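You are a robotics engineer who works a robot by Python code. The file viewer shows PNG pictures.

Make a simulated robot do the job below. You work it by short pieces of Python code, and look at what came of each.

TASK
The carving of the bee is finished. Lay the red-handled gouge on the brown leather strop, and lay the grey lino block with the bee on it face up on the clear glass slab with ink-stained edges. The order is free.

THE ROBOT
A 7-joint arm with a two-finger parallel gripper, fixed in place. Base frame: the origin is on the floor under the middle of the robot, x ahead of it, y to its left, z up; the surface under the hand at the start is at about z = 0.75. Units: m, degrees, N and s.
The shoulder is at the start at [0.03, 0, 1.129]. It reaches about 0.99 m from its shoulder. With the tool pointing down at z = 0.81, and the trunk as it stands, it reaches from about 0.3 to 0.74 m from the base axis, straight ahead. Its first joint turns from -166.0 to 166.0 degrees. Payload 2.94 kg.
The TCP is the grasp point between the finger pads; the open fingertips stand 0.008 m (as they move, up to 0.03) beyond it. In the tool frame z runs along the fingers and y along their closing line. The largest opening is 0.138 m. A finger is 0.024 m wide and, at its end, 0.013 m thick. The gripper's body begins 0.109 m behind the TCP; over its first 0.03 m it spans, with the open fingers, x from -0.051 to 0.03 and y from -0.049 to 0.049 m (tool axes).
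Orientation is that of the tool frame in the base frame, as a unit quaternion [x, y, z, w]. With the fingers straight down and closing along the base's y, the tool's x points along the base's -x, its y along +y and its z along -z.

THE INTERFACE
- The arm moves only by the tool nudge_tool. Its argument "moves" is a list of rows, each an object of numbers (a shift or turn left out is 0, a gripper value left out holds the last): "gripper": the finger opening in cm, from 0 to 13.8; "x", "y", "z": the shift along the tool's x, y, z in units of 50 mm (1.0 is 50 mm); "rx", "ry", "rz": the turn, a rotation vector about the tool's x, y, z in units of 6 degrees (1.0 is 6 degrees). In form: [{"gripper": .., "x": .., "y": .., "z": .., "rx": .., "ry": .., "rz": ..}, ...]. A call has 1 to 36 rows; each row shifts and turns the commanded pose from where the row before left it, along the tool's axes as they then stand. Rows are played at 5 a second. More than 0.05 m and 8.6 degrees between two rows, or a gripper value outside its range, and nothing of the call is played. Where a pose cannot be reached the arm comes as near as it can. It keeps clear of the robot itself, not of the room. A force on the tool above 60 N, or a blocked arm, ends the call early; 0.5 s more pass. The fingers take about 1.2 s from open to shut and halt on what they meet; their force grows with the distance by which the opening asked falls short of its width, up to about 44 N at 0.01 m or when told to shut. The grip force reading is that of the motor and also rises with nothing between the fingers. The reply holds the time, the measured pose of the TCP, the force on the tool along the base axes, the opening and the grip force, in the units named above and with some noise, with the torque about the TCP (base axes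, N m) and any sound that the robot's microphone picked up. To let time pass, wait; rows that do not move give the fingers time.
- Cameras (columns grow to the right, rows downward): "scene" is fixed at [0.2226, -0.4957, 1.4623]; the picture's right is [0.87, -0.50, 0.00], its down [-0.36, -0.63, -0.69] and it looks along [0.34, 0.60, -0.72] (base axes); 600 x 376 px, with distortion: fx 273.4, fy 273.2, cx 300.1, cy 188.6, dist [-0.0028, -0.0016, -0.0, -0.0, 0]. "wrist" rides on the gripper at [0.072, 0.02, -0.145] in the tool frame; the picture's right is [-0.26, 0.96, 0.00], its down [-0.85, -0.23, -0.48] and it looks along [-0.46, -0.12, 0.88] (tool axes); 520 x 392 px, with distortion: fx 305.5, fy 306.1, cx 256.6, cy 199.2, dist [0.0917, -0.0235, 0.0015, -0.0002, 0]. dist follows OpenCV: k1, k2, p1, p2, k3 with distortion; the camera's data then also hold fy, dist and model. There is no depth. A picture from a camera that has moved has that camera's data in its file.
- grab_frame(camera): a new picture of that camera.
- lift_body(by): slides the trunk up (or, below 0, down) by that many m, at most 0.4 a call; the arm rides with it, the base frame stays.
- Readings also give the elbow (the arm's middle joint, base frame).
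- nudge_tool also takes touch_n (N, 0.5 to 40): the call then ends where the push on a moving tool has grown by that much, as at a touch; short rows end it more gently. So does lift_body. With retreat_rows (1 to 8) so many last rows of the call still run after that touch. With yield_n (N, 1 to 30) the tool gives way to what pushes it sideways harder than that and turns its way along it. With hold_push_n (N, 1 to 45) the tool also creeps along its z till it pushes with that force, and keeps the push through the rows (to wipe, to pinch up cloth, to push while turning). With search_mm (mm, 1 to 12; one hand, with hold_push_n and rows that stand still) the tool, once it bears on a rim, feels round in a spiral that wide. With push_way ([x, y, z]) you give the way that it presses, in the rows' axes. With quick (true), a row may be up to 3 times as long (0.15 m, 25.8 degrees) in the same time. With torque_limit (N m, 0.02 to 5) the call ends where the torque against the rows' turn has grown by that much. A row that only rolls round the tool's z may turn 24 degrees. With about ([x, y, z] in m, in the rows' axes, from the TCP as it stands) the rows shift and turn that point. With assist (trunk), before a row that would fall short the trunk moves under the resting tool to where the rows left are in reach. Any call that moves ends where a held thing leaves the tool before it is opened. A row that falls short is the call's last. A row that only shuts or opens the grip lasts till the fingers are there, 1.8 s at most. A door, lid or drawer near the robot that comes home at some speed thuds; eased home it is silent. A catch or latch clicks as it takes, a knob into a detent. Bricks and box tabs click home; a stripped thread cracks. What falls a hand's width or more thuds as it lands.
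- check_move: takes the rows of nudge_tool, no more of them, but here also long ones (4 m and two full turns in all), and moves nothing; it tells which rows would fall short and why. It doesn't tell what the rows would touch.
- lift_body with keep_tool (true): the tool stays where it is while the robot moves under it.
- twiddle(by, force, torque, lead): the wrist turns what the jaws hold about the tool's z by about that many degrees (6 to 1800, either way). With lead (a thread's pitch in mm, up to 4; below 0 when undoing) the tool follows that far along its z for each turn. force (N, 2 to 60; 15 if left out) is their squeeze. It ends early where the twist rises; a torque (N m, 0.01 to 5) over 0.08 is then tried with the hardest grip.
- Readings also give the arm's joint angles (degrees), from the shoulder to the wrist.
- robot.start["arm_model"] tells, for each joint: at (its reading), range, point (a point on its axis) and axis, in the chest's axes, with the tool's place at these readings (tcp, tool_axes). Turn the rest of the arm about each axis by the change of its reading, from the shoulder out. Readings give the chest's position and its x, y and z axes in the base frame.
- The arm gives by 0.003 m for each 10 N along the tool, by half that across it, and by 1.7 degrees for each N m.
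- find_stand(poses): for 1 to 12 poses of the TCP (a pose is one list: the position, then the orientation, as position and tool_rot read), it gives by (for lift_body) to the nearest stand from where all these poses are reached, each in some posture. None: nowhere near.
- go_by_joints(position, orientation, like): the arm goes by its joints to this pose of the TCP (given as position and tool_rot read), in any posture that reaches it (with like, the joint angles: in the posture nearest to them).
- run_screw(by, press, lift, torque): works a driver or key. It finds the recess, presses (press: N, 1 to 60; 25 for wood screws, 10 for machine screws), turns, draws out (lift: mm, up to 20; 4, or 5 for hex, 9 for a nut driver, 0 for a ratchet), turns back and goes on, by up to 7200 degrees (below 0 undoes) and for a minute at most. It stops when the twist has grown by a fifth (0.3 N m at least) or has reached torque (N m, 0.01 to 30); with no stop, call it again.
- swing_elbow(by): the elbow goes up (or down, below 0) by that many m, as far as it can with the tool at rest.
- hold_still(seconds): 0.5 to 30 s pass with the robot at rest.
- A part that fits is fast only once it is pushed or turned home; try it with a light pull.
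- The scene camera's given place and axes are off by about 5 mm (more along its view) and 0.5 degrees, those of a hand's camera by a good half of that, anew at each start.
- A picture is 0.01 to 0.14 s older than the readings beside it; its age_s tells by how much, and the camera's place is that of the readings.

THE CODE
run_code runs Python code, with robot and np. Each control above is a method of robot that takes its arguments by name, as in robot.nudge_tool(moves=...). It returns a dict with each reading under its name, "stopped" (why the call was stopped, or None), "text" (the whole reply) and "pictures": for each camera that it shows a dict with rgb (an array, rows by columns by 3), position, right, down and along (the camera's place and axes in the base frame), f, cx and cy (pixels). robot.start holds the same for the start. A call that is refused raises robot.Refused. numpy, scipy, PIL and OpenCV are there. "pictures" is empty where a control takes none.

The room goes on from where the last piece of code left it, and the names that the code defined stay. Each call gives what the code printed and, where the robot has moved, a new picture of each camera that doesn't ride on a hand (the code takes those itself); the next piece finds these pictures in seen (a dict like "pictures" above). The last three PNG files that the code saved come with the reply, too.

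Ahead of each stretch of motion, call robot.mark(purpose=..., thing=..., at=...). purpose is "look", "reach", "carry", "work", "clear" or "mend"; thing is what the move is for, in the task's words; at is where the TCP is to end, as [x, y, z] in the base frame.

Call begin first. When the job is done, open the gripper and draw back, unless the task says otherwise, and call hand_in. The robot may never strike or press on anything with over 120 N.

Request:
begin()

```text
The code runs in /workdir/runs/start0.
time_s: 0.0
position: [0.5062, 0.067, 1.0262]
tool_rot: [0.0, 1.0, 0.0, 0.0]
contact_force: [0.1, 0.8, 0.2]
torque: [-0.01, -0.01, -0.01]
width: 0.1382
gripper_force: 0.0
joint angles: [-0.9, 21.9, 9.0, 99.7, -3.9, 58.7, 11.4]
elbow: [0.1937, 0.008, 1.4494]
trunk travel left (down, up): [-0.349, 0.104]
chest position: [-0.0003, 0.0003, 1.1277]
chest axes: [[1.0, -0.0002, 0.0], [0.0002, 1.0, 0.0], [0.0, 0.0, 1.0]]
at 0 s; pictures: scene
```

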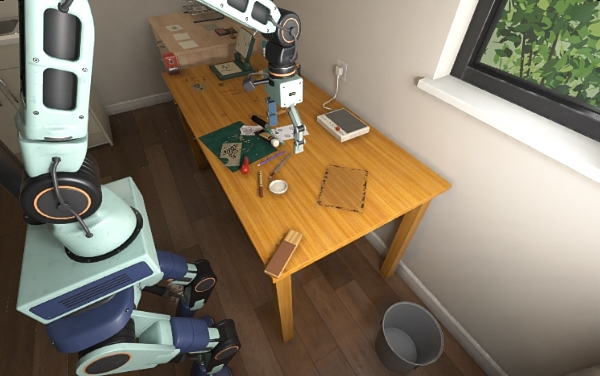

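```python
from PIL import Image
import cv2
print(robot.start.keys())
print(robot.start['arm_model'])
s=robot.grab_frame(camera='scene'); w=robot.grab_frame(camera='wrist')
print(s.keys()); print(s['text'])
S=s['pictures']['scene']; W=w['pictures']['wrist']
print({k:v for k,v in S.items() if k!='rgb'}); print({k:v for k,v in W.items() if k!='rgb'})
def save(p,name,box=None,k=3):
    im=Image.fromarray(p['rgb'])
    if box: im=im.crop(box)
    im.resize((int(im.width*k),int(im.height*k)),Image.BICUBIC).save(name)
save(S,'s.png',(180,90,400,290),5); save(W,'w.png',None,2)
```

```text
dict_keys(['stopped', 'text', 'time_s', 'position', 'tool_rot', 'contact_force', 'torque', 'width', 'gripper_force', 'joint angles', 'elbow', 'trunk travel left (down, up)', 'chest position', 'chest axes', 'pictures', 'arm_model'])
{'at': [-0.94, 21.88, 9.02, 99.68, -3.93, 58.75, 11.37], 'range': [[-164.0, 164.0], [-84.0, 118.0], [-147.0, 147.0], [2.0, 147.0], [-164.0, 164.0], [-115.0, 115.0], [-172.0, 172.0]], 'point': [[0.03, 0.0, -0.14], [0.03, 0.0, 0.0], [0.0703, 0.0007, 0.1002], [0.1954, 0.0081, 0.3215], [0.3071, 0.0281, 0.2925], [0.5066, 0.0682, 0.1691], [0.5066, 0.0681, 0.0991]], 'axis': [[0.0, 0.0, -1.0], [-0.0163, 0.9999, 0.0], [0.3726, 0.0061, 0.928], [-0.1616, 0.9851, 0.0584], [0.8382, 0.1683, -0.5188], [-0.1969, 0.9804, -0.0001], [0.0, -0.0001, -1.0]], 'slides': [False, False, False, False, False, False, False], 'tcp': [0.5066, 0.0681, -0.1029], 'tool_axes': [[-1.0, 0.0002, 0.0], [0.0002, 1.0, -0.0001], [0.0, -0.0001, -1.0]]}
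dict_keys(['stopped', 'text', 'taken', 'pictures'])
taken
{'position': array([ 0.2226, -0.4957,  1.4623]), 'right': array([ 0.8664, -0.4993,  0.    ]), 'down': array([-0.3615, -0.6274, -0.6897]), 'along': array([ 0.3443,  0.5976, -0.7241]), 'f': 273.4, 'cx': 300.1, 'cy': 188.6, 'fy': 273.2, 'dist': array([-0.0028, -0.0016, -0.    , -0.    ,  0.    ]), 'model': 'radial', 'age_s': 0.044}
{'position': array([0.4331, 0.0879, 1.1706]), 'right': array([ 2.622e-01,  9.651e-01, -5.000e-04]), 'down': array([ 0.8484, -0.2302,  0.4768]), 'along': array([ 0.46  , -0.1254, -0.8791]), 'f': 305.5, 'cx': 256.6, 'cy': 199.2, 'fy': 306.1, 'dist': array([ 0.0917, -0.0235,  0.0015, -0.0002,  0.    ]), 'model': 'radial', 'age_s': 0.023}
at 0 s; pictures: s.png, w.png
```

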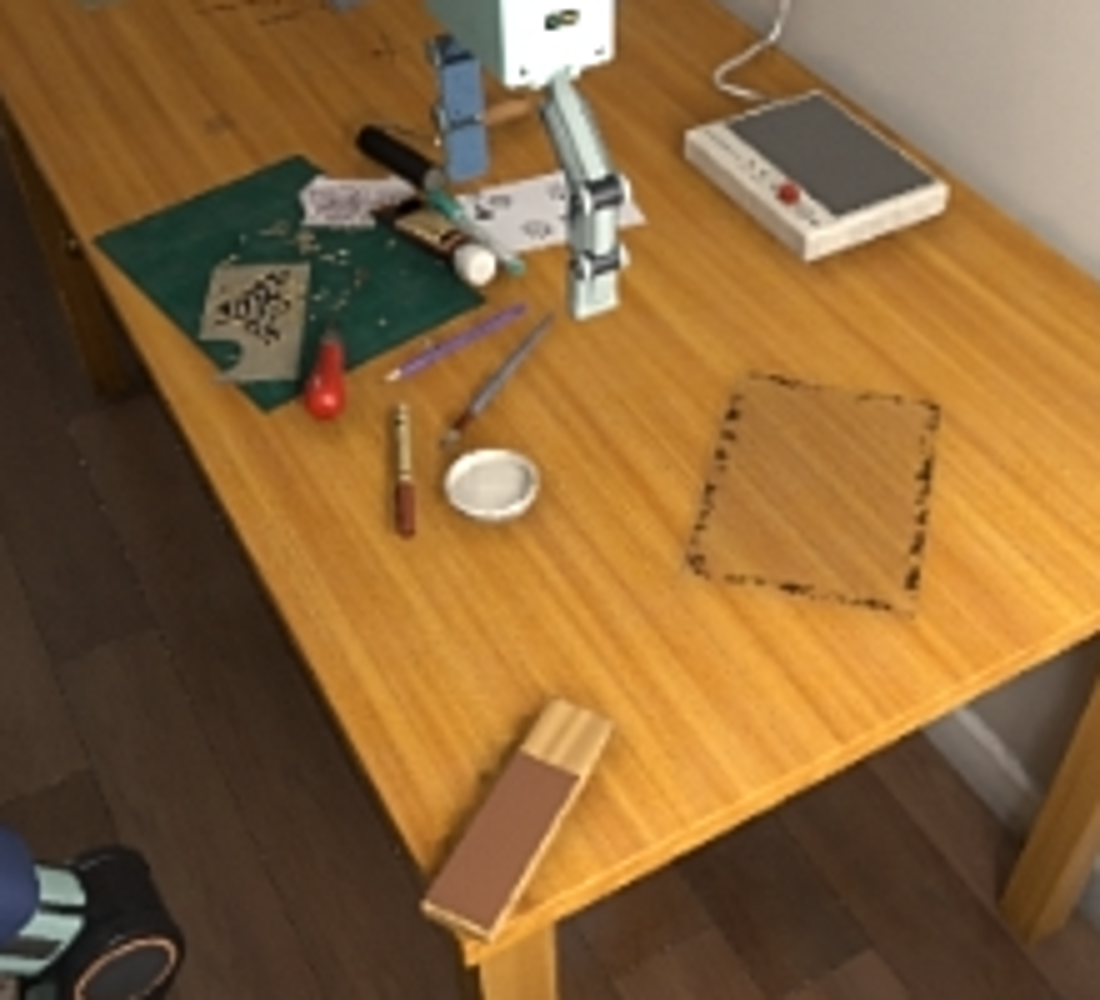

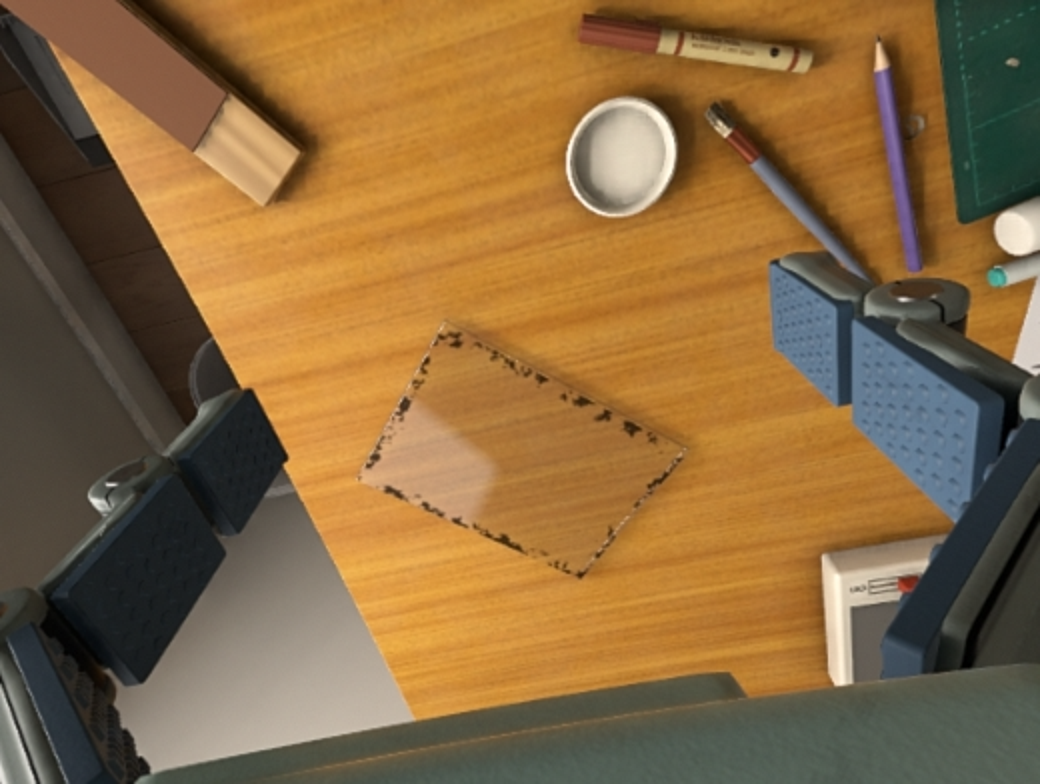

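```python
from scipy.spatial.transform import Rotation as R
def K(p): return np.array([[p['f'],0,p['cx']],[0,p.get('fy',p['f']),p['cy']],[0,0,1.]])
def ray(p,u,v):
    x,y=cv2.undistortPoints(np.array([[[u,v]]],float),K(p),np.array(p['dist'],float))[0,0]
    d=x*np.array(p['right'])+y*np.array(p['down'])+np.array(p['along']); return np.array(p['position']),d/np.linalg.norm(d)
def onz(p,u,v,z):
    o,d=ray(p,u,v); return o+d*(z-o[2])/d[2]
def proj(p,P):
    P=np.atleast_2d(P)-np.array(p['position']); M=np.array([p['right'],p['down'],p['along']])
    return cv2.projectPoints(P@M.T,np.zeros(3),np.zeros(3),K(p),np.array(p['dist'],float))[0][:,0]
def tri(*obs):
    A=np.zeros((3,3));b=np.zeros(3);rs=[ray(*o) for o in obs]
    for o,d in rs:
        M=np.eye(3)-np.outer(d,d);A+=M;b+=M@o
    X=np.linalg.solve(A,b); return X,[round(float(np.linalg.norm(np.cross(X-o,d))),4) for o,d in rs]
def avg(cam,n=8):
    ps=[robot.grab_frame(camera=cam)['pictures'][cam] for _ in range(n)]
    p=dict(ps[-1]); p['rgb']=np.mean([q['rgb'] for q in ps],0).round().astype(np.uint8); return p
np.set_printoptions(precision=4,suppress=True)
S0=avg('scene',12); W0=avg('wrist',6)
def sc(u,v,box=(180,90),k=5): return (box[0]+(u+.5)/k-.5, box[1]+(v+.5)/k-.5)
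def wc(u,v,k=2): return ((u+.5)/k-.5,(v+.5)/k-.5)
for n,a,b in [('glassA',(684,573),(445,321)),('glassB',(745,371),(688,449)),('glassC',(942,401),(582,578)),('glassD',(914,616),(358,480)),('strop1',(558,699),(302,152)),('strop2',(612,722),(265,205)),('leather1',(521,750),(228,93)),('leather2',(577,776),(193,150)),('pencil tip',(385,380),(879,36)),('dish',(491,483),(621,156))]:
    print(n,tri((S0,*sc(*a)),(W0,*wc(*b))))
for n,a in [('lino',(214,265)),('lino',(310,264)),('lino',(298,379)),('lino',(218,379)),('lino',(199,338)),('gouge butt',(324,405)),('gouge neck',(331,338)),('strop',(424,905)),('strop',(487,934)),('tablecorner',(470,950)),('tableedge',(100,270))]:
    print(n,onz(S0,*sc(*a),0.755))
save(S0,'s.png',(205,125,265,185),16)
save(S0,'s2.png',(250,220,320,290),12)
```

```text
glassA (array([ 0.5735, -0.0021,  0.7543]), [0.0026, 0.0026])
glassB (array([0.7276, 0.1515, 0.7538]), [0.0036, 0.0036])
glassC (array([0.8318, 0.0409, 0.7629]), [0.0039, 0.0039])
glassD (array([ 0.6827, -0.1119,  0.7603]), [0.0037, 0.0037])
strop1 (array([ 0.4466, -0.0521,  0.7568]), [0.0005, 0.0005])
strop2 (array([ 0.4676, -0.0863,  0.7609]), [0.0023, 0.0023])
leather1 (array([ 0.4075, -0.0774,  0.763 ]), [0.0003, 0.0003])
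leather2 (array([ 0.4286, -0.1112,  0.7649]), [0.0017, 0.0017])
pencil tip (array([0.4808, 0.2973, 0.7384]), [0.0008, 0.0008])
dish (array([0.4987, 0.1402, 0.7526]), [0.0025, 0.0025])
lino [0.4074 0.4877 0.755 ]
lino [0.4788 0.4481 0.755 ]
lino [0.416  0.3143 0.755 ]
lino [0.3621 0.3454 0.755 ]
lino [0.3653 0.4007 0.755 ]
gouge butt [0.4223 0.2762 0.755 ]
gouge neck [0.4571 0.3477 0.755 ]
strop [ 0.3157 -0.1353  0.755 ]
strop [ 0.3384 -0.1681  0.755 ]
tablecorner [ 0.3263 -0.1717  0.755 ]
tableedge [0.3214 0.5293 0.755 ]
at 0 s; pictures: s.png, s2.png
```

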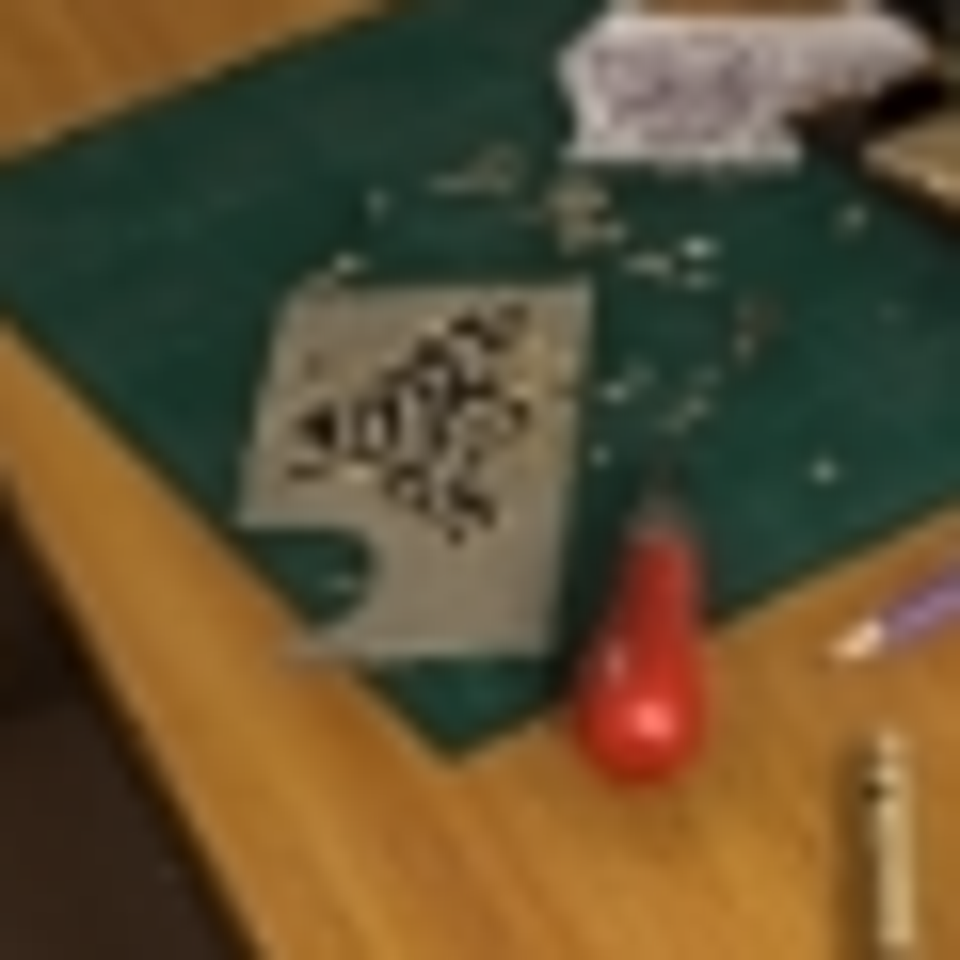

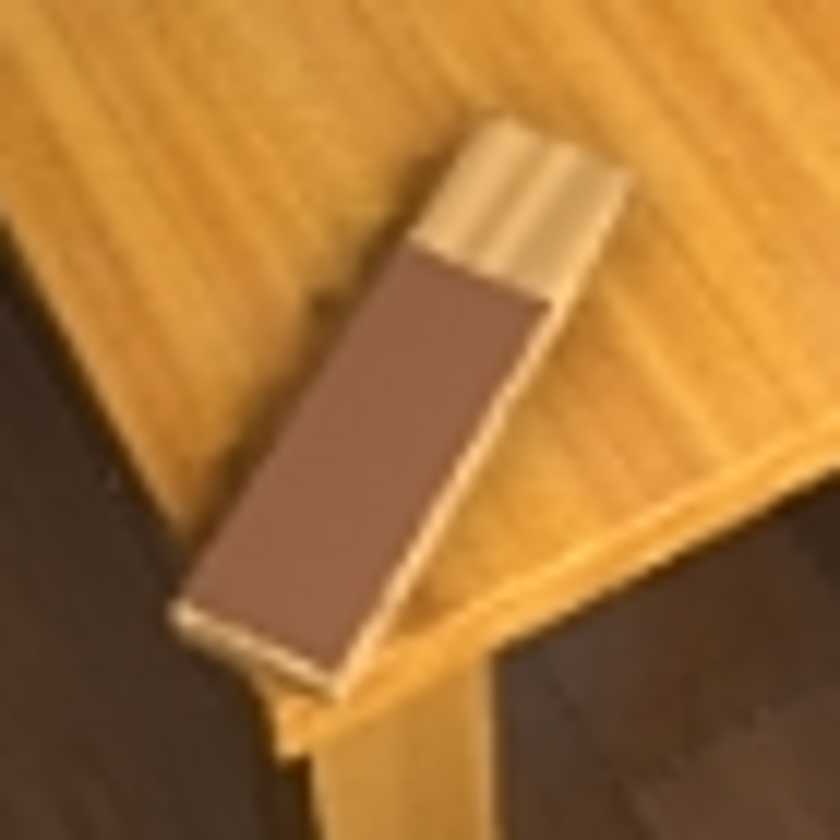

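```python
from PIL import ImageDraw
def top(p,x0,x1,y0,y1,z,res=0.0004,name='t.png',step=0.02,pts=()):
    # picture: up=+x, left=+y
    xs=np.arange(x1,x0,-res); ys=np.arange(y1,y0,-res)
    X,Y=np.meshgrid(xs,ys,indexing='ij'); P=np.stack([X,Y,np.full_like(X,z)],-1).reshape(-1,3)
    C=(P-np.array(p['position']))@np.array([p['right'],p['down'],p['along']]).T
    x=C[:,0]/C[:,2];y=C[:,1]/C[:,2];k1,k2,p1,p2,k3=p['dist'];r=x*x+y*y;f=1+k1*r+k2*r*r
    u=(x*f+2*p1*x*y+p2*(r+2*x*x))*p['f']+p['cx']; v=(y*f+p1*(r+2*y*y)+2*p2*x*y)*p['fy']+p['cy']
    bad=(C[:,2]<=0)|(r>2); u[bad]=-9
    im=cv2.remap(p['rgb'],u.reshape(X.shape).astype('f4'),v.reshape(X.shape).astype('f4'),cv2.INTER_CUBIC)
    im=Image.fromarray(im); d=ImageDraw.Draw(im,'RGBA')
    for gx in np.arange(np.ceil(x0/step)*step,x1,step):
        d.line([(0,(x1-gx)/res),(im.width,(x1-gx)/res)],fill=(255,255,255,50)); d.text((2,(x1-gx)/res),'%.2f'%gx,fill=(255,255,0,255))
    for gy in np.arange(np.ceil(y0/step)*step,y1,step):
        d.line([((y1-gy)/res,0),((y1-gy)/res,im.height)],fill=(255,255,255,50)); d.text(((y1-gy)/res+2,2),'%.2f'%gy,fill=(255,255,0,255))
    for q in pts:
        a,b=(y1-q[1])/res,(x1-q[0])/res; d.ellipse([a-3,b-3,a+3,b+3],outline=(0,255,255,255))
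    im.save(name)
top(S0,0.28,0.66,0.16,0.56,0.755,name='t.png')
top(S0,0.28,0.9,-0.22,0.22,0.76,res=0.0007,name='t2.png',step=0.04)
top(W0,0.28,0.9,-0.22,0.42,0.76,res=0.0007,name='t3.png',step=0.04)
```

```text
at 0 s; pictures: t.png, t2.png, t3.png
```

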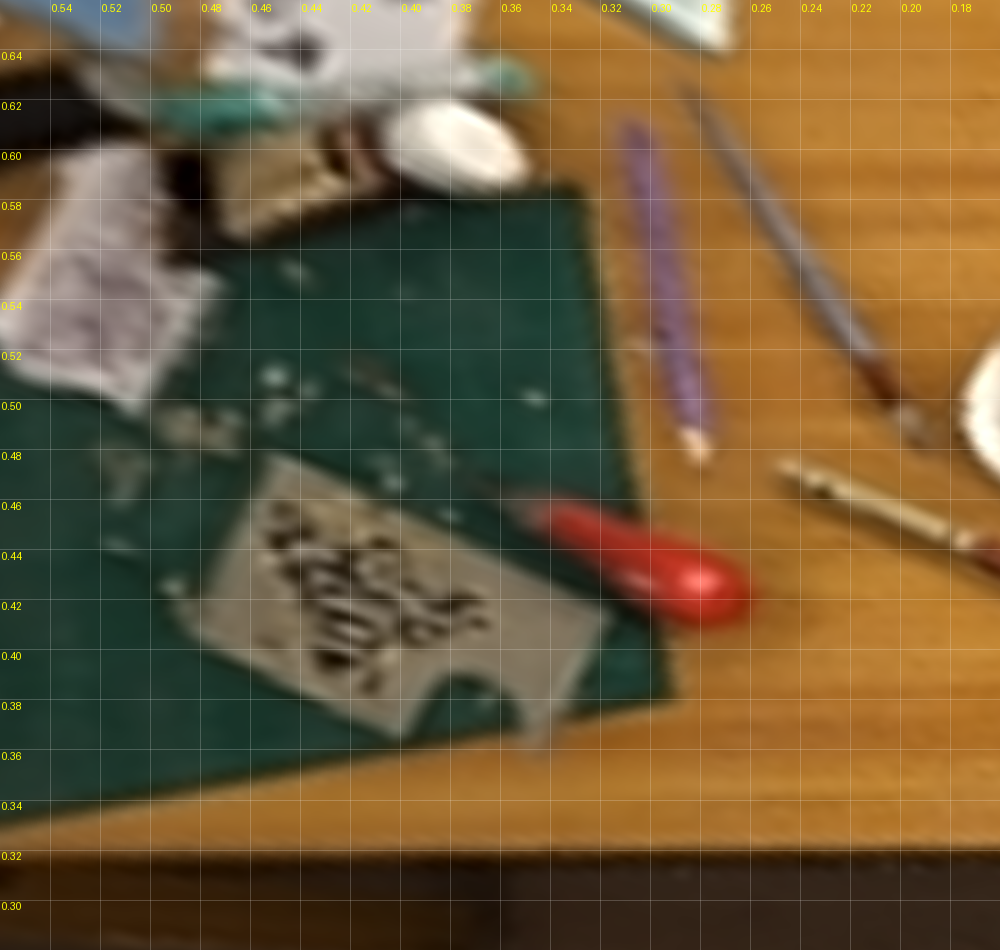

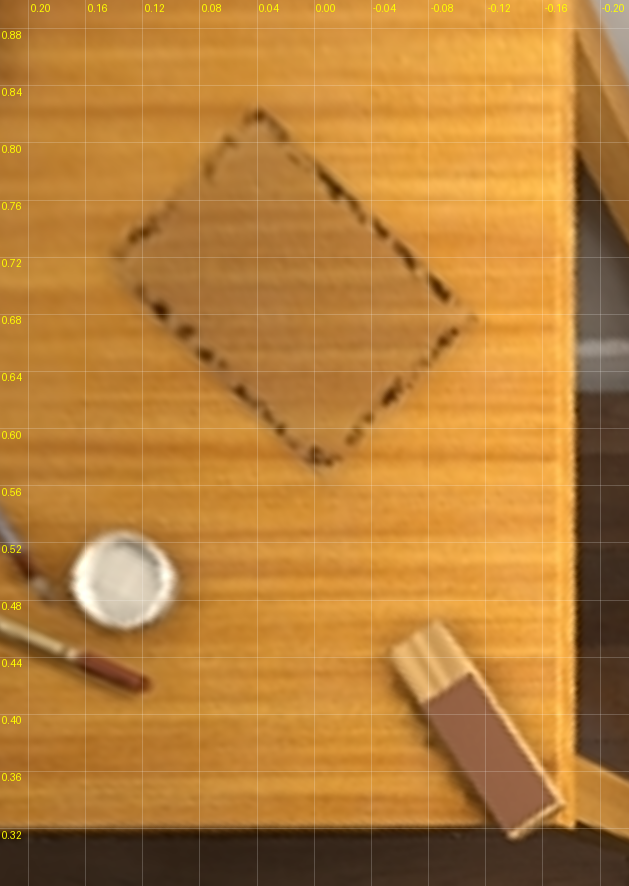

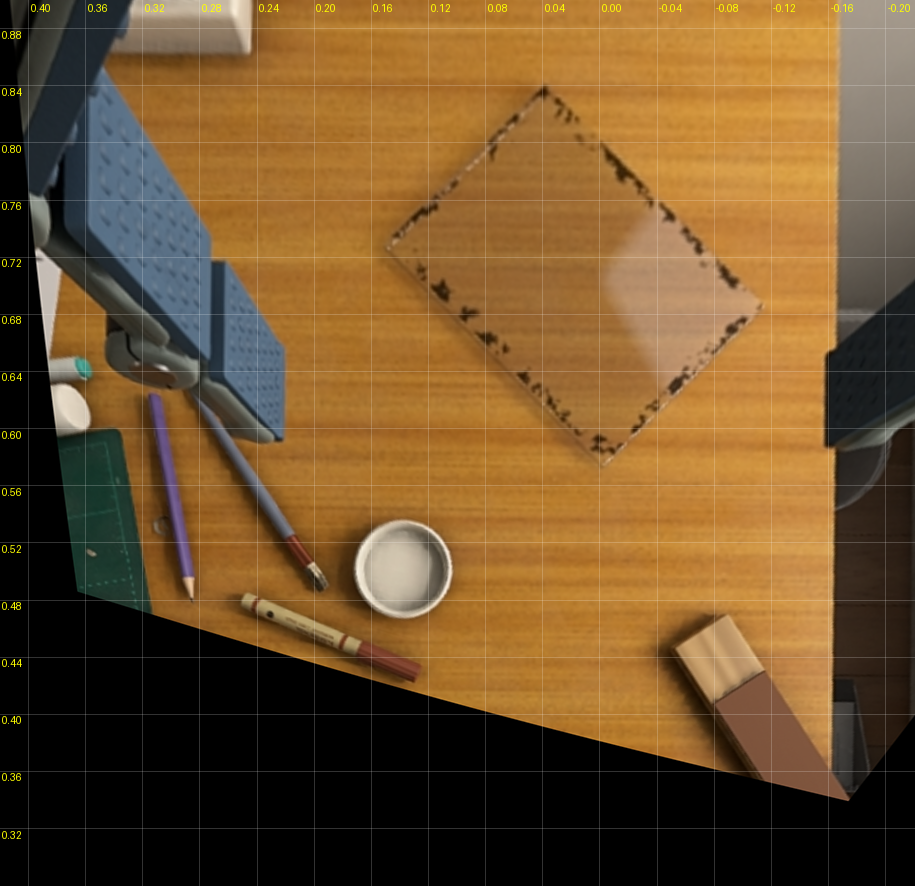

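```python
R0=R.from_quat([0,1,0,0])
def yawR(psi): return R.from_euler('z',psi,degrees=True)*R0
last=robot.start
def cur(): return np.array(last['position'],float),R.from_quat(last['tool_rot'])
def path(pts,rad=0.04):
    pts=[np.array(p,float) for p in pts]; out=[pts[0]]
    for i in range(1,len(pts)-1):
        a,b,c=pts[i-1:i+2]; la,lc=np.linalg.norm(a-b),np.linalg.norm(c-b)
        ra=min(rad,la*(0.75 if i==1 else .5)); rc=min(rad,lc*(0.75 if i==len(pts)-2 else .5))
        A=b+(a-b)/la*ra; C=b+(c-b)/lc*rc
        for t in np.linspace(0,1,15): out.append((1-t)**2*A+2*t*(1-t)*b+t*t*C)
    out.append(pts[-1]); out=np.array(out); s=np.r_[0,np.cumsum(np.linalg.norm(np.diff(out,axis=0),axis=1))]
    return out,s
def plan(pts,Rt=None,grip=None,v=0.04,w=7.0,rad=0.04,turn=(0,1),nmin=2,start=None,g0=None):
    p0,r0=start or cur(); Rt=r0 if Rt is None else Rt
    P,s=path([p0]+list(pts),rad); L=s[-1]; rv=(r0.inv()*Rt).as_rotvec(); ang=np.degrees(np.linalg.norm(rv))
    n=int(max(nmin,np.ceil(1.4*L/v),np.ceil(1.4*ang/w/(turn[1]-turn[0]))))
    t=np.linspace(0,1,n+1); e=0.75*(3*t*t-2*t**3)+0.25*t
    rows=[];pp,rp=p0,r0
    if g0 is None: g0=min(13.8,last['width']*100)
    for k in e[1:]:
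        p=np.array([np.interp(k*L,s,P[:,i]) for i in range(3)]); kk=np.clip((k-turn[0])/(turn[1]-turn[0]),0,1)
        r=r0*R.from_rotvec(rv*kk); d=rp.inv().apply(p-pp)/0.05; q=np.degrees((rp.inv()*r).as_rotvec())/6
        row=dict(x=float(d[0]),y=float(d[1]),z=float(d[2]),rx=float(q[0]),ry=float(q[1]),rz=float(q[2]))
        if grip is not None: row['gripper']=float(g0+(grip-g0)*min(1,k*1.5))
        rows.append(row); pp,rp=p,r
    return rows
def rep(r):
    global last; last=r
    e=(R.from_quat(r['tool_rot'])*R0.inv()).as_euler('xyz',degrees=True)
    print('t',r['time_s'],'stop',r['stopped'],'p',r['position'],'rpy',e.round(1),'F',r['contact_force'],'T',r['torque'],'w',r['width'],'gf',r['gripper_force'],'q',r['joint angles']); return r
def do(rows,**k): return rep(robot.nudge_tool(moves=rows,**k))
def pose(p,psi): return list(map(float,p))+list(map(float,yawR(psi).as_quat()))
print(robot.find_stand(poses=[pose([0.425,0.28,0.765],65),pose([0.365,-0.127,0.78],32),pose([0.425,0.42,0.765],65),pose([0.70,0.02,0.77],45),pose([0.70,0.02,0.85],45)])['text'])
tgt=[0.427,0.287,0.865]
rows=plan([[0.44,0.27,0.95],tgt],yawR(65),grip=6.5,rad=0.08,turn=(0,0.9))
c=robot.check_move(moves=rows); print(len(rows),c['text'])
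```

```text
by: 0.0
15 every row is in reach
at 0 s; pictures: scene
```

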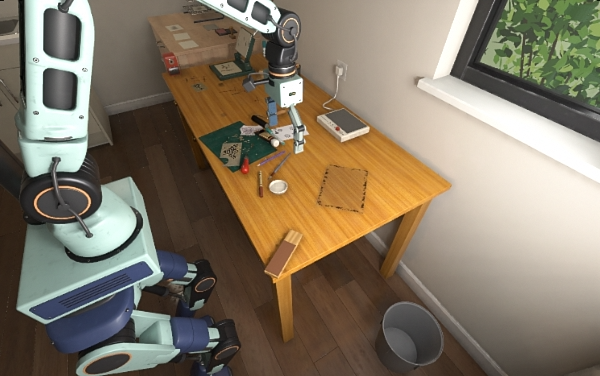

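```python
robot.mark(purpose='reach',thing='red-handled gouge',at=tgt)
r=do(rows); print(r['pictures'].keys())
W1=avg('wrist',6); S1=avg('scene',6)
save(W1,'w.png',None,2); top(W1,0.32,0.56,0.22,0.52,0.755,res=0.0003)
```

```text
t 3.5 stop None p [0.4281, 0.2868, 0.8653] rpy [-0.   0.2 65. ] F [-0.5, -0.5, 0.6] T [0.02, 0.0, 0.0] w 0.0646 gf 0.1 q [-19.5, 40.0, 21.1, 103.7, -21.2, 40.3, -12.6]
dict_keys([])
at 4 s; pictures: scene, w.png, t.png
```

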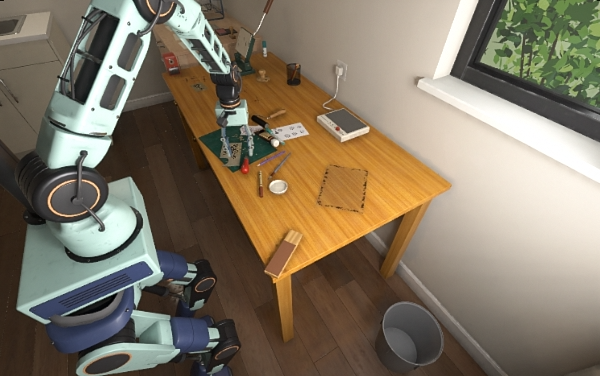

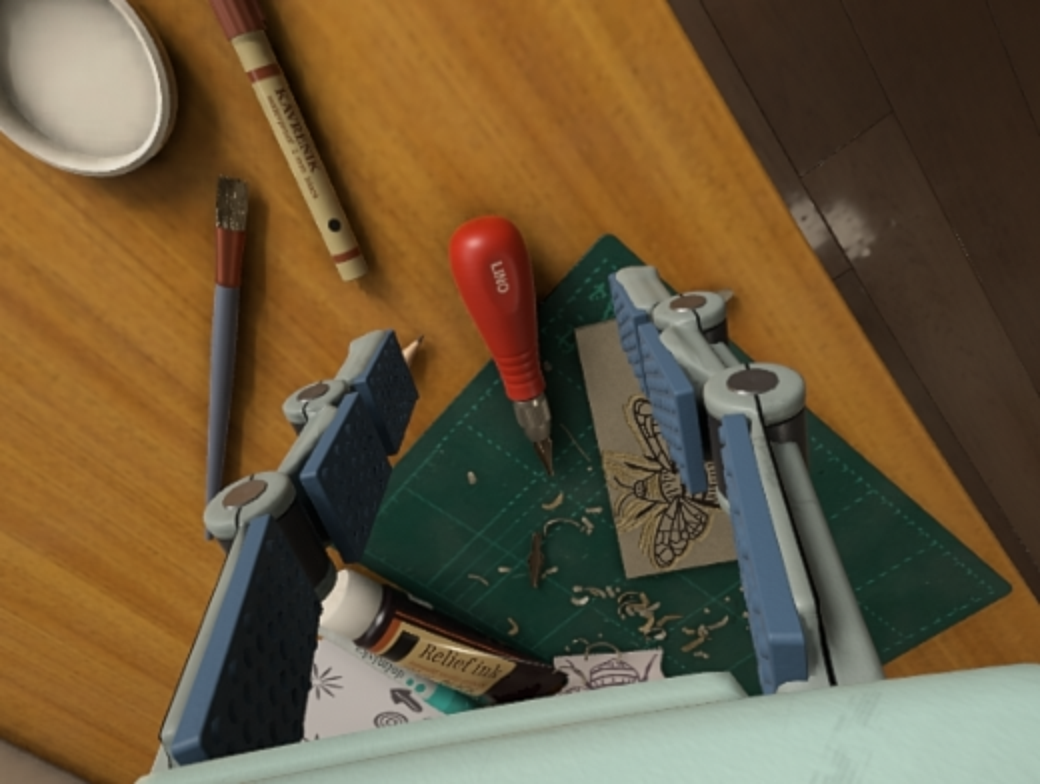

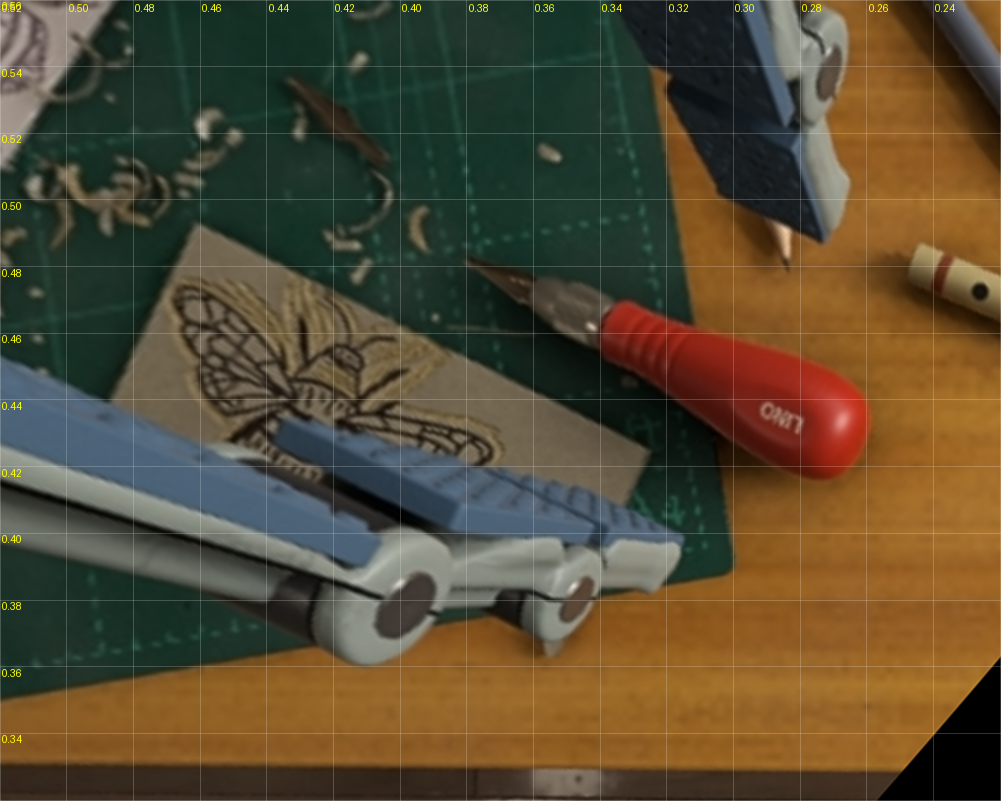

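```python
for n,a,b in [('pen dot',(776,51),(334,225)),('pencil tip',(879,35),(423,336)),('chip',(1013,62),(472,478))]:
    print(n,tri((W0,*wc(*a)),(W1,*wc(*b))))
for n,a,b in [('pencil tip',(385,380),(423,336)),('lino near',(298,379),(575,327)),('lino far',(310,264),(627,577)),('mat corner',(266,412),(610,232)),('mat corner2',(92,241),(1014,589)),('chip',(382,322),(472,478))]:
    print(n,tri((S0,*sc(*a)),(W1,*wc(*b))),onz(W1,*wc(*b),0.753),onz(S0,*sc(*a),0.753))
save(W1,'w.png',(205,95,325,255),6)
save(W0,'w2.png',(0,0,170,120),6)
print(W1['position'])
for z in (0.76,0.765,0.77):
    print(z,[onz(W1,*wc(*a),z) for a in [(482,216),(489,255),(526,400),(553,475),(451,262),(526,245)]])
```

```text
pen dot (array([0.4679, 0.2272, 0.7715]), [0.0014, 0.0014])
pencil tip (array([0.4771, 0.2834, 0.7633]), [0.0017, 0.0017])
chip (array([0.5127, 0.3552, 0.7597]), [0.0017, 0.0017])
pencil tip (array([0.4779, 0.2845, 0.7513]), [0.0023, 0.0023]) [0.4798 0.2844 0.753 ] [0.4749 0.2816 0.753 ]
lino near (array([0.4231, 0.3298, 0.7415]), [0.0034, 0.0034]) [0.4245 0.3252 0.753 ] [0.4166 0.3166 0.753 ]
lino far (array([0.4881, 0.4624, 0.7485]), [0.0068, 0.0068]) [0.4934 0.4626 0.753 ] [0.4795 0.4508 0.753 ]
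mat corner (array([0.3863, 0.3048, 0.742 ]), [0.0022, 0.0022]) [0.3881 0.3013 0.753 ] [0.3816 0.2931 0.753 ]
mat corner2 (array([0.3326, 0.6432, 0.7151]), [0.005, 0.005]) [0.3374 0.5977 0.753 ] [0.3272 0.5768 0.753 ]
chip (array([0.5087, 0.3548, 0.7517]), [0.0064, 0.0064]) [0.5152 0.3568 0.753 ] [0.5014 0.3482 0.753 ]
[0.3798 0.23   1.0107]
0.76 [array([0.4231, 0.2613, 0.76  ]), array([0.4312, 0.2747, 0.76  ]), array([0.4627, 0.3368, 0.76  ]), array([0.4794, 0.378 , 0.76  ]), array([0.4452, 0.2668, 0.76  ]), array([0.417 , 0.2814, 0.76  ])]
0.765 [array([0.4223, 0.2607, 0.765 ]), array([0.4302, 0.2738, 0.765 ]), array([0.4611, 0.3346, 0.765 ]), array([0.4774, 0.3751, 0.765 ]), array([0.4439, 0.2661, 0.765 ]), array([0.4162, 0.2804, 0.765 ])]
0.77 [array([0.4214, 0.26  , 0.77  ]), array([0.4292, 0.2729, 0.77  ]), array([0.4594, 0.3325, 0.77  ]), array([0.4755, 0.3721, 0.77  ]), array([0.4426, 0.2653, 0.77  ]), array([0.4155, 0.2793, 0.77  ])]
at 4 s; pictures: w.png, w2.png
```

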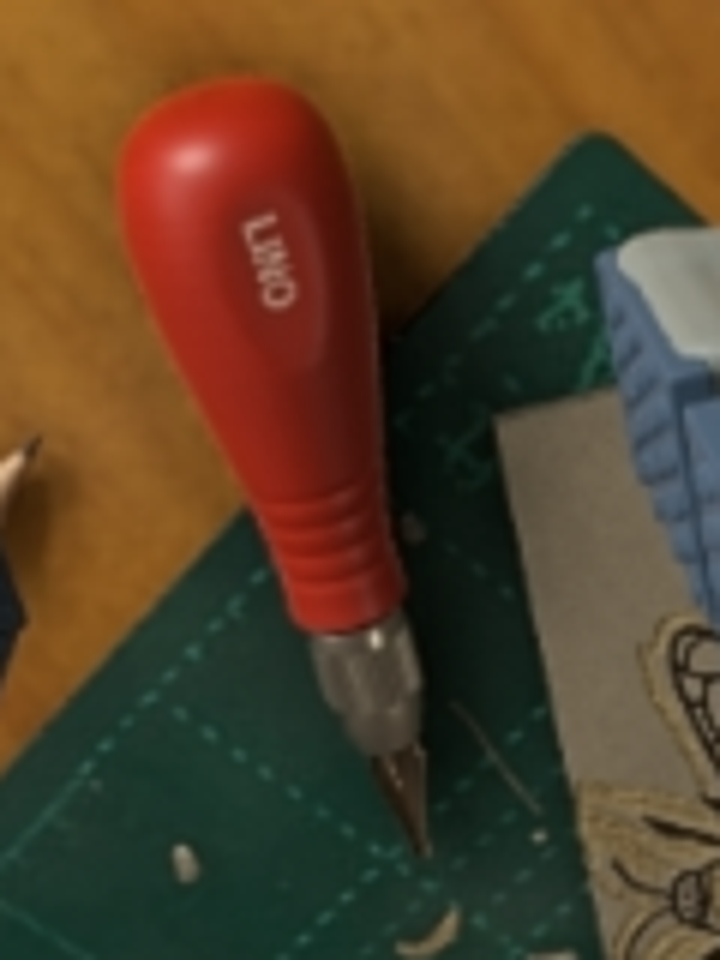

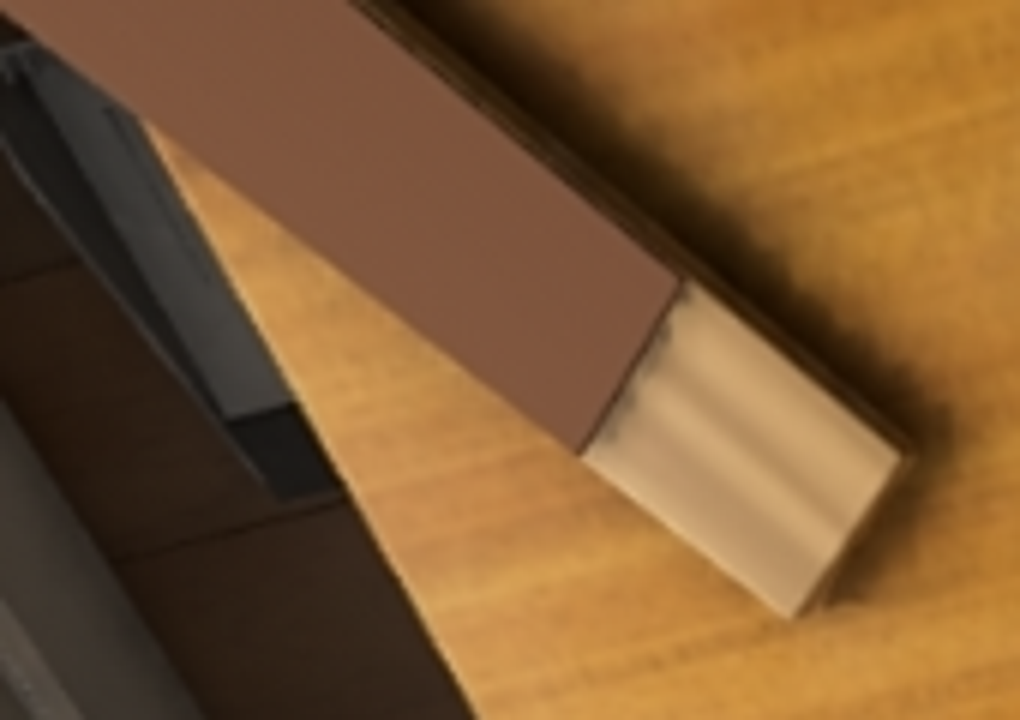

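```python
P1,Rr1=cur(); P0=np.array(robot.start['position']); Rr0=R.from_quat(robot.start['tool_rot'])
def tray(p,P,Rr,u,v):
    o,d=ray(p,u,v); return Rr.inv().apply(o-P),Rr.inv().apply(d)
def ty(p,P,Rr,uv,y):
    o,d=tray(p,P,Rr,*wc(*uv)); return o+d*(y-o[1])/d[1]
def tx(p,P,Rr,uv,x):
    o,d=tray(p,P,Rr,*wc(*uv)); return o+d*(x-o[0])/d[0]
for uv,y,x in [((771,262),.069,.012),((773,340),.069,-.012),((250,389),-.069,.012),((288,458),-.069,-.012)]:
    print('open',ty(W0,P0,Rr0,uv,y),tx(W0,P0,Rr0,uv,x))
for uv,y,x in [((609,275),.0323,.012),((393,331),-.0323,.012),((418,396),-.0323,-.012)]:
    print('6.5',ty(W1,P1,Rr1,uv,y),tx(W1,P1,Rr1,uv,x))
save(W1,'w.png',(130,110,390,290),4)
save(S1,'s.png',(200,90,290,180),10)
```

```text
open [0.0165 0.069  0.0015] [0.012  0.0728 0.0131]
open [-0.0054  0.069   0.0039] [-0.012   0.0731  0.0165]
open [ 0.0165 -0.069   0.0055] [ 0.012  -0.0761  0.0174]
open [-0.0071 -0.069   0.0057] [-0.012  -0.0746  0.015 ]
6.5 [0.0149 0.0323 0.0256] [0.012  0.0329 0.0342]
6.5 [ 0.0158 -0.0323  0.0228] [ 0.012  -0.0358  0.0343]
6.5 [-0.0063 -0.0323  0.0223] [-0.012  -0.0361  0.0346]
at 4 s; pictures: w.png, s.png
```

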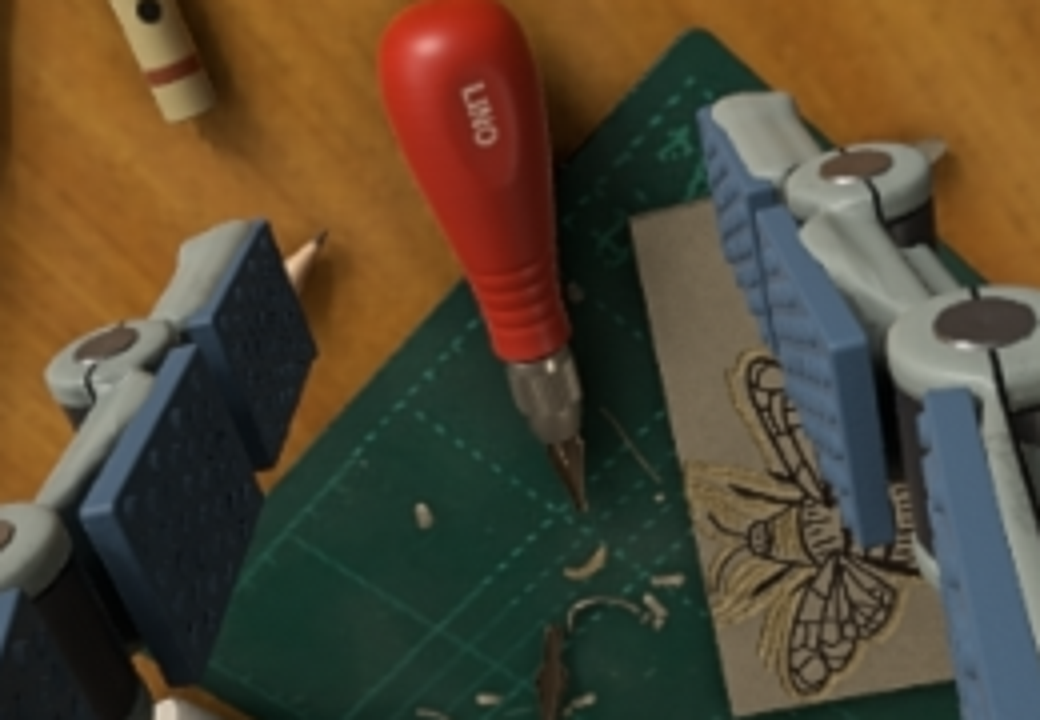

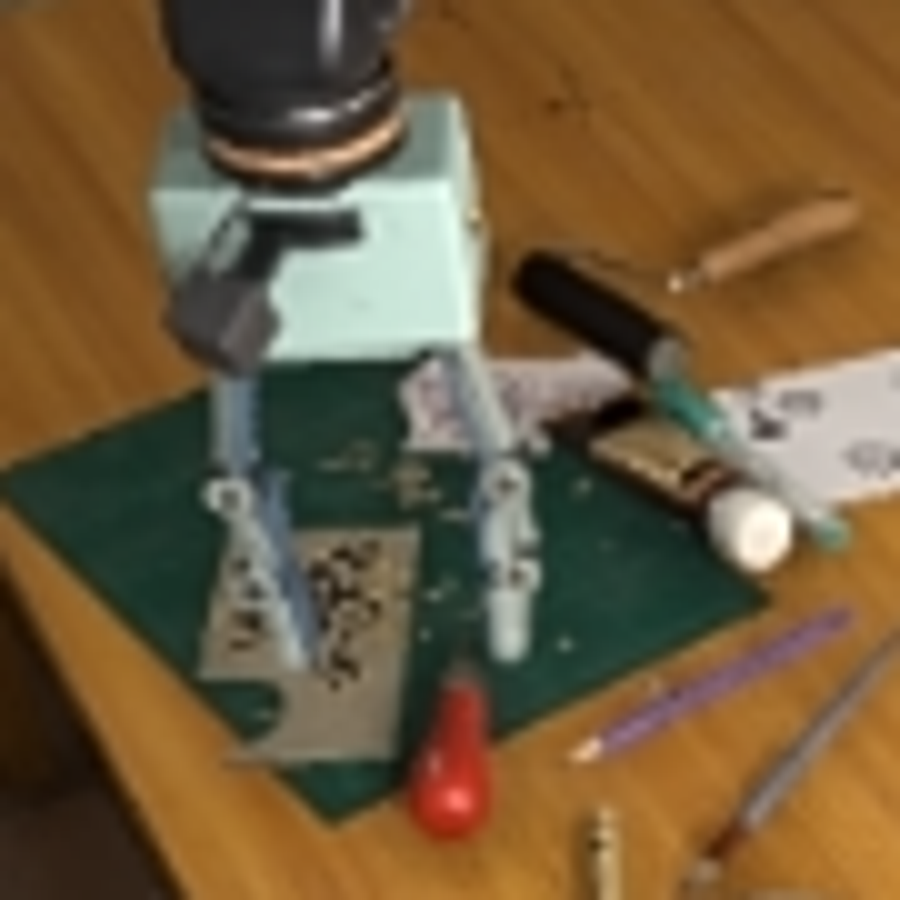

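```python
from scipy.optimize import least_squares
views={'S':(S0,None,None),'W0':(W0,P0,Rr0),'W1':(W1,P1,Rr1)}
obs={ # name: (height over the table or None, sigma, {view:(u,v)})
 'pendot':(0.012,.002,{'W0':wc(776,51),'W1':wc(334,225)}),
 'penciltip':(0.004,.001,{'W0':wc(879,35),'W1':wc(423,336)}),
 'chip':(0.003,.001,{'W0':wc(1013,62),'W1':wc(472,478),'S':sc(823,470,(205,125),16)}),
 'linoN':(0.006,.002,{'W1':wc(575,327),'S':sc(553,653,(205,125),16)}),
 'linoF':(0.006,.002,{'W1':wc(627,577),'S':sc(595,282,(205,125),16)}),
 'linoP':(0.006,.002,{'W1':wc(733,291),'S':sc(275,657,(205,125),16)}),
 'mat1':(0.002,.001,{'W1':wc(610,232),'S':sc(452,765,(205,125),16)}),
 'mat2':(0.002,.001,{'W1':wc(1014,589),'S':sc(92,241)}),
 'mat3':(0.002,.001,{'W0':wc(960,224),'S':sc(770,602,(200,90),10)}),
 'gA':(0.006,.003,{'S':sc(684,573),'W0':wc(445,321)}),
 'gC':(0.006,.003,{'S':sc(942,401),'W0':wc(582,578)}),
 'gD':(0.006,.003,{'S':sc(914,616),'W0':wc(358,480)}),
 'l1':(0.015,.01,{'S':sc(410,237,(250,220),12),'W0':sc(682,279,(0,0),6)}),
 'l2':(0.015,.01,{'S':sc(550,301,(250,220),12),'W0':sc(577,452,(0,0),6)}),
 's2':(0.013,.01,{'S':sc(634,172,(250,220),12),'W0':sc(792,619,(0,0),6)}),
}
fing=[('W0',wc(771,262),[.011,.069,.007]),('W0',wc(773,340),[-.011,.069,.007]),('W0',wc(250,389),[.011,-.069,.007]),('W0',wc(288,458),[-.011,-.069,.007])]
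def fix(p,P,Rr,x):
    q=dict(p)
    if P is None: dR=R.from_rotvec(x[9:12]); q['position']=np.array(p['position'])+x[6:9]
    else: dR=R.from_rotvec(Rr.apply(x[3:6])); q['position']=np.array(p['position'])+Rr.apply(x[0:3])
    for k in('right','down','along'): q[k]=dR.apply(p[k])
    return q
def bundle():
    names=list(obs)
    def res(x):
        V={k:fix(*v,x) for k,v in views.items()}
        e=list(x[0:3]/.003)+list(x[3:6]/.005)+list(x[6:9]/.006)+list(x[9:12]/.009)+[(x[12]-.75)/.005]
        for i,n in enumerate(names):
            X=x[13+3*i:16+3*i]; h,sg,o=obs[n]; e.append((X[2]-x[12]-h)/sg)
            for k,uv in o.items(): e+=list((proj(V[k],X)[0]-uv)/(0.5 if k=='S' else 1.0))
        for k,uv,X in fing: e+=list((proj(V[k],views[k][1]+views[k][2].apply(X))[0]-uv)/2.0)
        return np.array(e)
    x0=np.r_[np.zeros(12),.75,np.concatenate([onz(views[list(obs[n][2])[0]][0],*list(obs[n][2].values())[0],.755) for n in names])]
    so=least_squares(res,x0,x_scale=.003); x=so.x; sd=np.sqrt(np.diag(np.linalg.inv(so.jac.T@so.jac)))
    print('cost',so.cost,x[:13],sd[:13])
    for i,n in enumerate(names): print(n,x[13+3*i:16+3*i])
    return x
X=bundle()
W1f=fix(W1,P1,Rr1,X); W0f=fix(W0,P0,Rr0,X); S0f=fix(S0,None,None,X)
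zt=X[12]
print([onz(W1f,*wc(*a),zt+h) for a,h in [((482,216),.017),((489,255),.0155),((526,400),.01),((553,475),.006),((451,262),.0155),((526,245),.0155)]])
print(tri((W1f,*wc(489,255)),(S0f,*sc(641,716,(205,125),16))))
print('leather',[onz(S0f,*sc(*a,(250,220),12),zt+.015) for a in [(410,237),(550,301),(332,684),(182,602)]])
print('lino',[onz(S0f,*sc(*a,(205,125),16),zt+.006) for a in [(553,653),(595,282),(288,290),(236,527),(375,570),(275,657)]])
```

```text
cost 8.974761859774539 [-0.0049 -0.0012  0.0015 -0.0003  0.0049 -0.0057  0.0017 -0.0056  0.0064
  0.0067  0.0013 -0.0081  0.7512] [0.0009 0.0009 0.001  0.0028 0.0033 0.0034 0.0041 0.0045 0.0047 0.0038
 0.0046 0.0035 0.0025]
pendot [0.4718 0.2297 0.7631]
penciltip [0.4805 0.287  0.7552]
chip [0.5152 0.3588 0.7542]
linoN [0.4257 0.3261 0.7565]
linoF [0.4917 0.4599 0.7572]
linoP [0.3651 0.3557 0.7576]
mat1 [0.3903 0.3035 0.7531]
mat2 [0.3385 0.5957 0.7532]
mat3 [0.6024 0.3399 0.7533]
gA [ 0.5781 -0.0018  0.7574]
gC [0.8429 0.0424 0.758 ]
gD [ 0.6899 -0.1118  0.7582]
l1 [ 0.4121 -0.0765  0.7686]
l2 [ 0.4342 -0.1108  0.7685]
s2 [ 0.4732 -0.0863  0.7649]
[array([0.4238, 0.2632, 0.7682]), array([0.4318, 0.2764, 0.7667]), array([0.4636, 0.3387, 0.7612]), array([0.4813, 0.3817, 0.7572]), array([0.4454, 0.2688, 0.7667]), array([0.418 , 0.2828, 0.7667])]
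(array([0.4314, 0.2757, 0.7706]), [0.0003, 0.0003])
leather [array([ 0.4133, -0.0751,  0.7662]), array([ 0.4344, -0.1093,  0.7662]), array([ 0.3418, -0.1718,  0.7662]), array([ 0.321 , -0.1362,  0.7662])]
lino [array([0.4259, 0.3233, 0.7572]), array([0.4922, 0.4604, 0.7572]), array([0.4195, 0.4996, 0.7572]), array([0.3745, 0.4102, 0.7572]), array([0.3991, 0.3759, 0.7572]), array([0.3663, 0.3569, 0.7572])]
at 4 s; pictures: none, as the robot has not moved
```

```python
g=[0.4347,0.2828,0.7855]
robot.mark(purpose='reach',thing='red-handled gouge',at=g)
r=do(plan([[g[0],g[1],0.82],g],yawR(64),grip=5.2,v=0.022,rad=0.03))
W2=avg('wrist',4); P2,Rr2=cur(); save(W2,'w.png',None,2)
```

```text
t 5.2 stop None p [0.4352, 0.2842, 0.7863] rpy [ 0.2  0.  64. ] F [-0.9, 0.0, 0.0] T [0.0, -0.02, 0.03] w 0.0521 gf 0.1 q [-22.1, 49.5, 16.8, 102.1, -24.3, 32.0, -10.0]
at 5 s; pictures: scene, w.png
```

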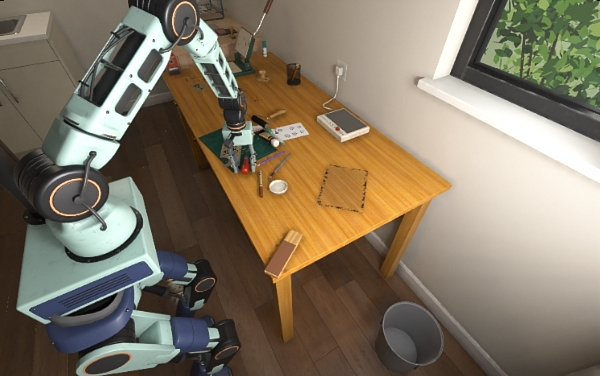

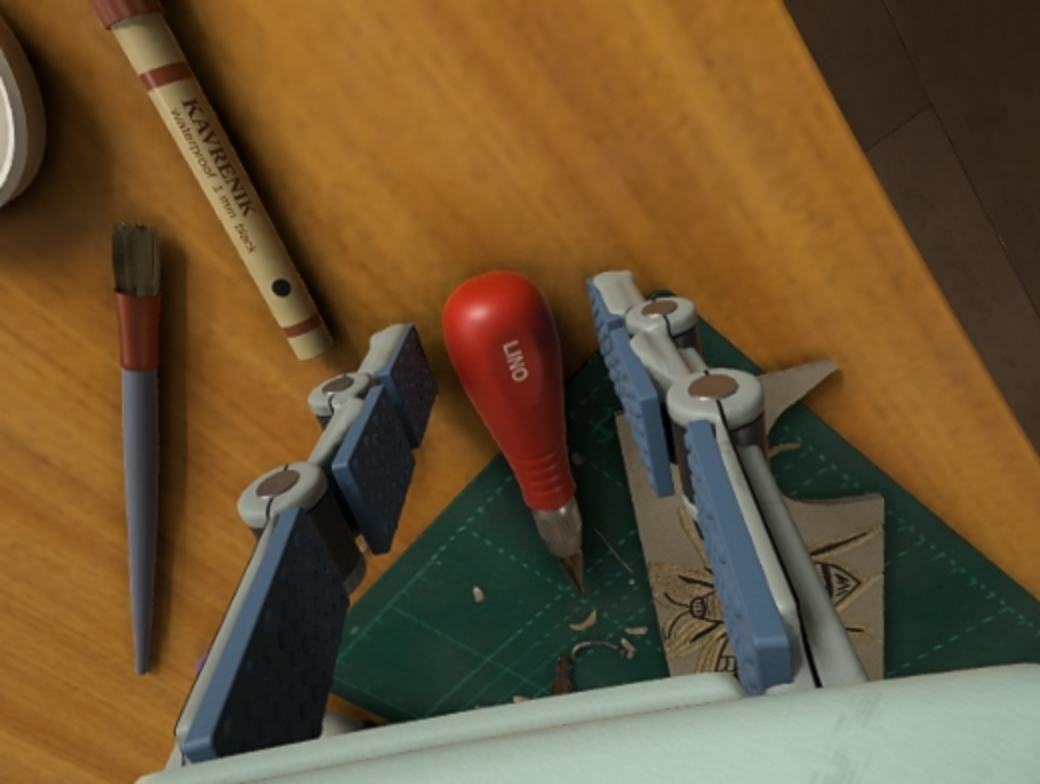

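```python
views['W2']=(W2,P2,Rr2)
obs['pendot'][2]['W2']=wc(282,288); obs['chip'][2]['W2']=wc(478,595); obs['linoP'][2]['W2']=wc(836,364)
obs['gtip']=(0.005,.01,{'W1':wc(553,475),'W2':wc(583,595)})
obs['label']=(0.028,.01,{'W1':wc(500,277),'W2':wc(514,362)})
X=bundle()
r=do([dict(gripper=4.2),dict(gripper=3.4),dict(gripper=2.8),dict(gripper=2.3),dict(gripper=2.3)])
W3=avg('wrist',4); P3,Rr3=cur(); save(W3,'w.png',None,2)
```

```text
cost 18.36446821074502 [-0.0037 -0.0015  0.0012 -0.0015  0.0009 -0.0069  0.0022 -0.0049  0.0067
  0.0071  0.0002 -0.007   0.7533] [0.0008 0.0008 0.001  0.0023 0.0031 0.0032 0.004  0.0043 0.0047 0.0038
 0.0046 0.0034 0.002 ]
pendot [0.472  0.2306 0.7642]
penciltip [0.4802 0.2866 0.7571]
chip [0.515  0.3585 0.7564]
linoN [0.4253 0.3254 0.7586]
linoF [0.4911 0.4591 0.7593]
linoP [0.3659 0.3555 0.7598]
mat1 [0.3901 0.3029 0.7552]
mat2 [0.338  0.5949 0.7553]
mat3 [0.6021 0.3398 0.7553]
gA [ 0.5782 -0.0012  0.7593]
gC [0.8428 0.0432 0.7602]
gD [ 0.69   -0.1109  0.7601]
l1 [ 0.4127 -0.0758  0.7699]
l2 [ 0.4347 -0.11    0.7698]
s2 [ 0.4737 -0.0856  0.7664]
gtip [0.4785 0.3764 0.7668]
label [0.4294 0.2803 0.7924]
t 6.5 stop None p [0.4353, 0.2841, 0.7863] rpy [ 0.2  0.  64. ] F [0.3, 0.3, 0.1] T [0.01, -0.01, -0.02] w 0.03 gf 25.9 q [-22.1, 49.5, 16.8, 102.1, -24.3, 32.0, -10.0]
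at 7 s; pictures: scene, w.png
```

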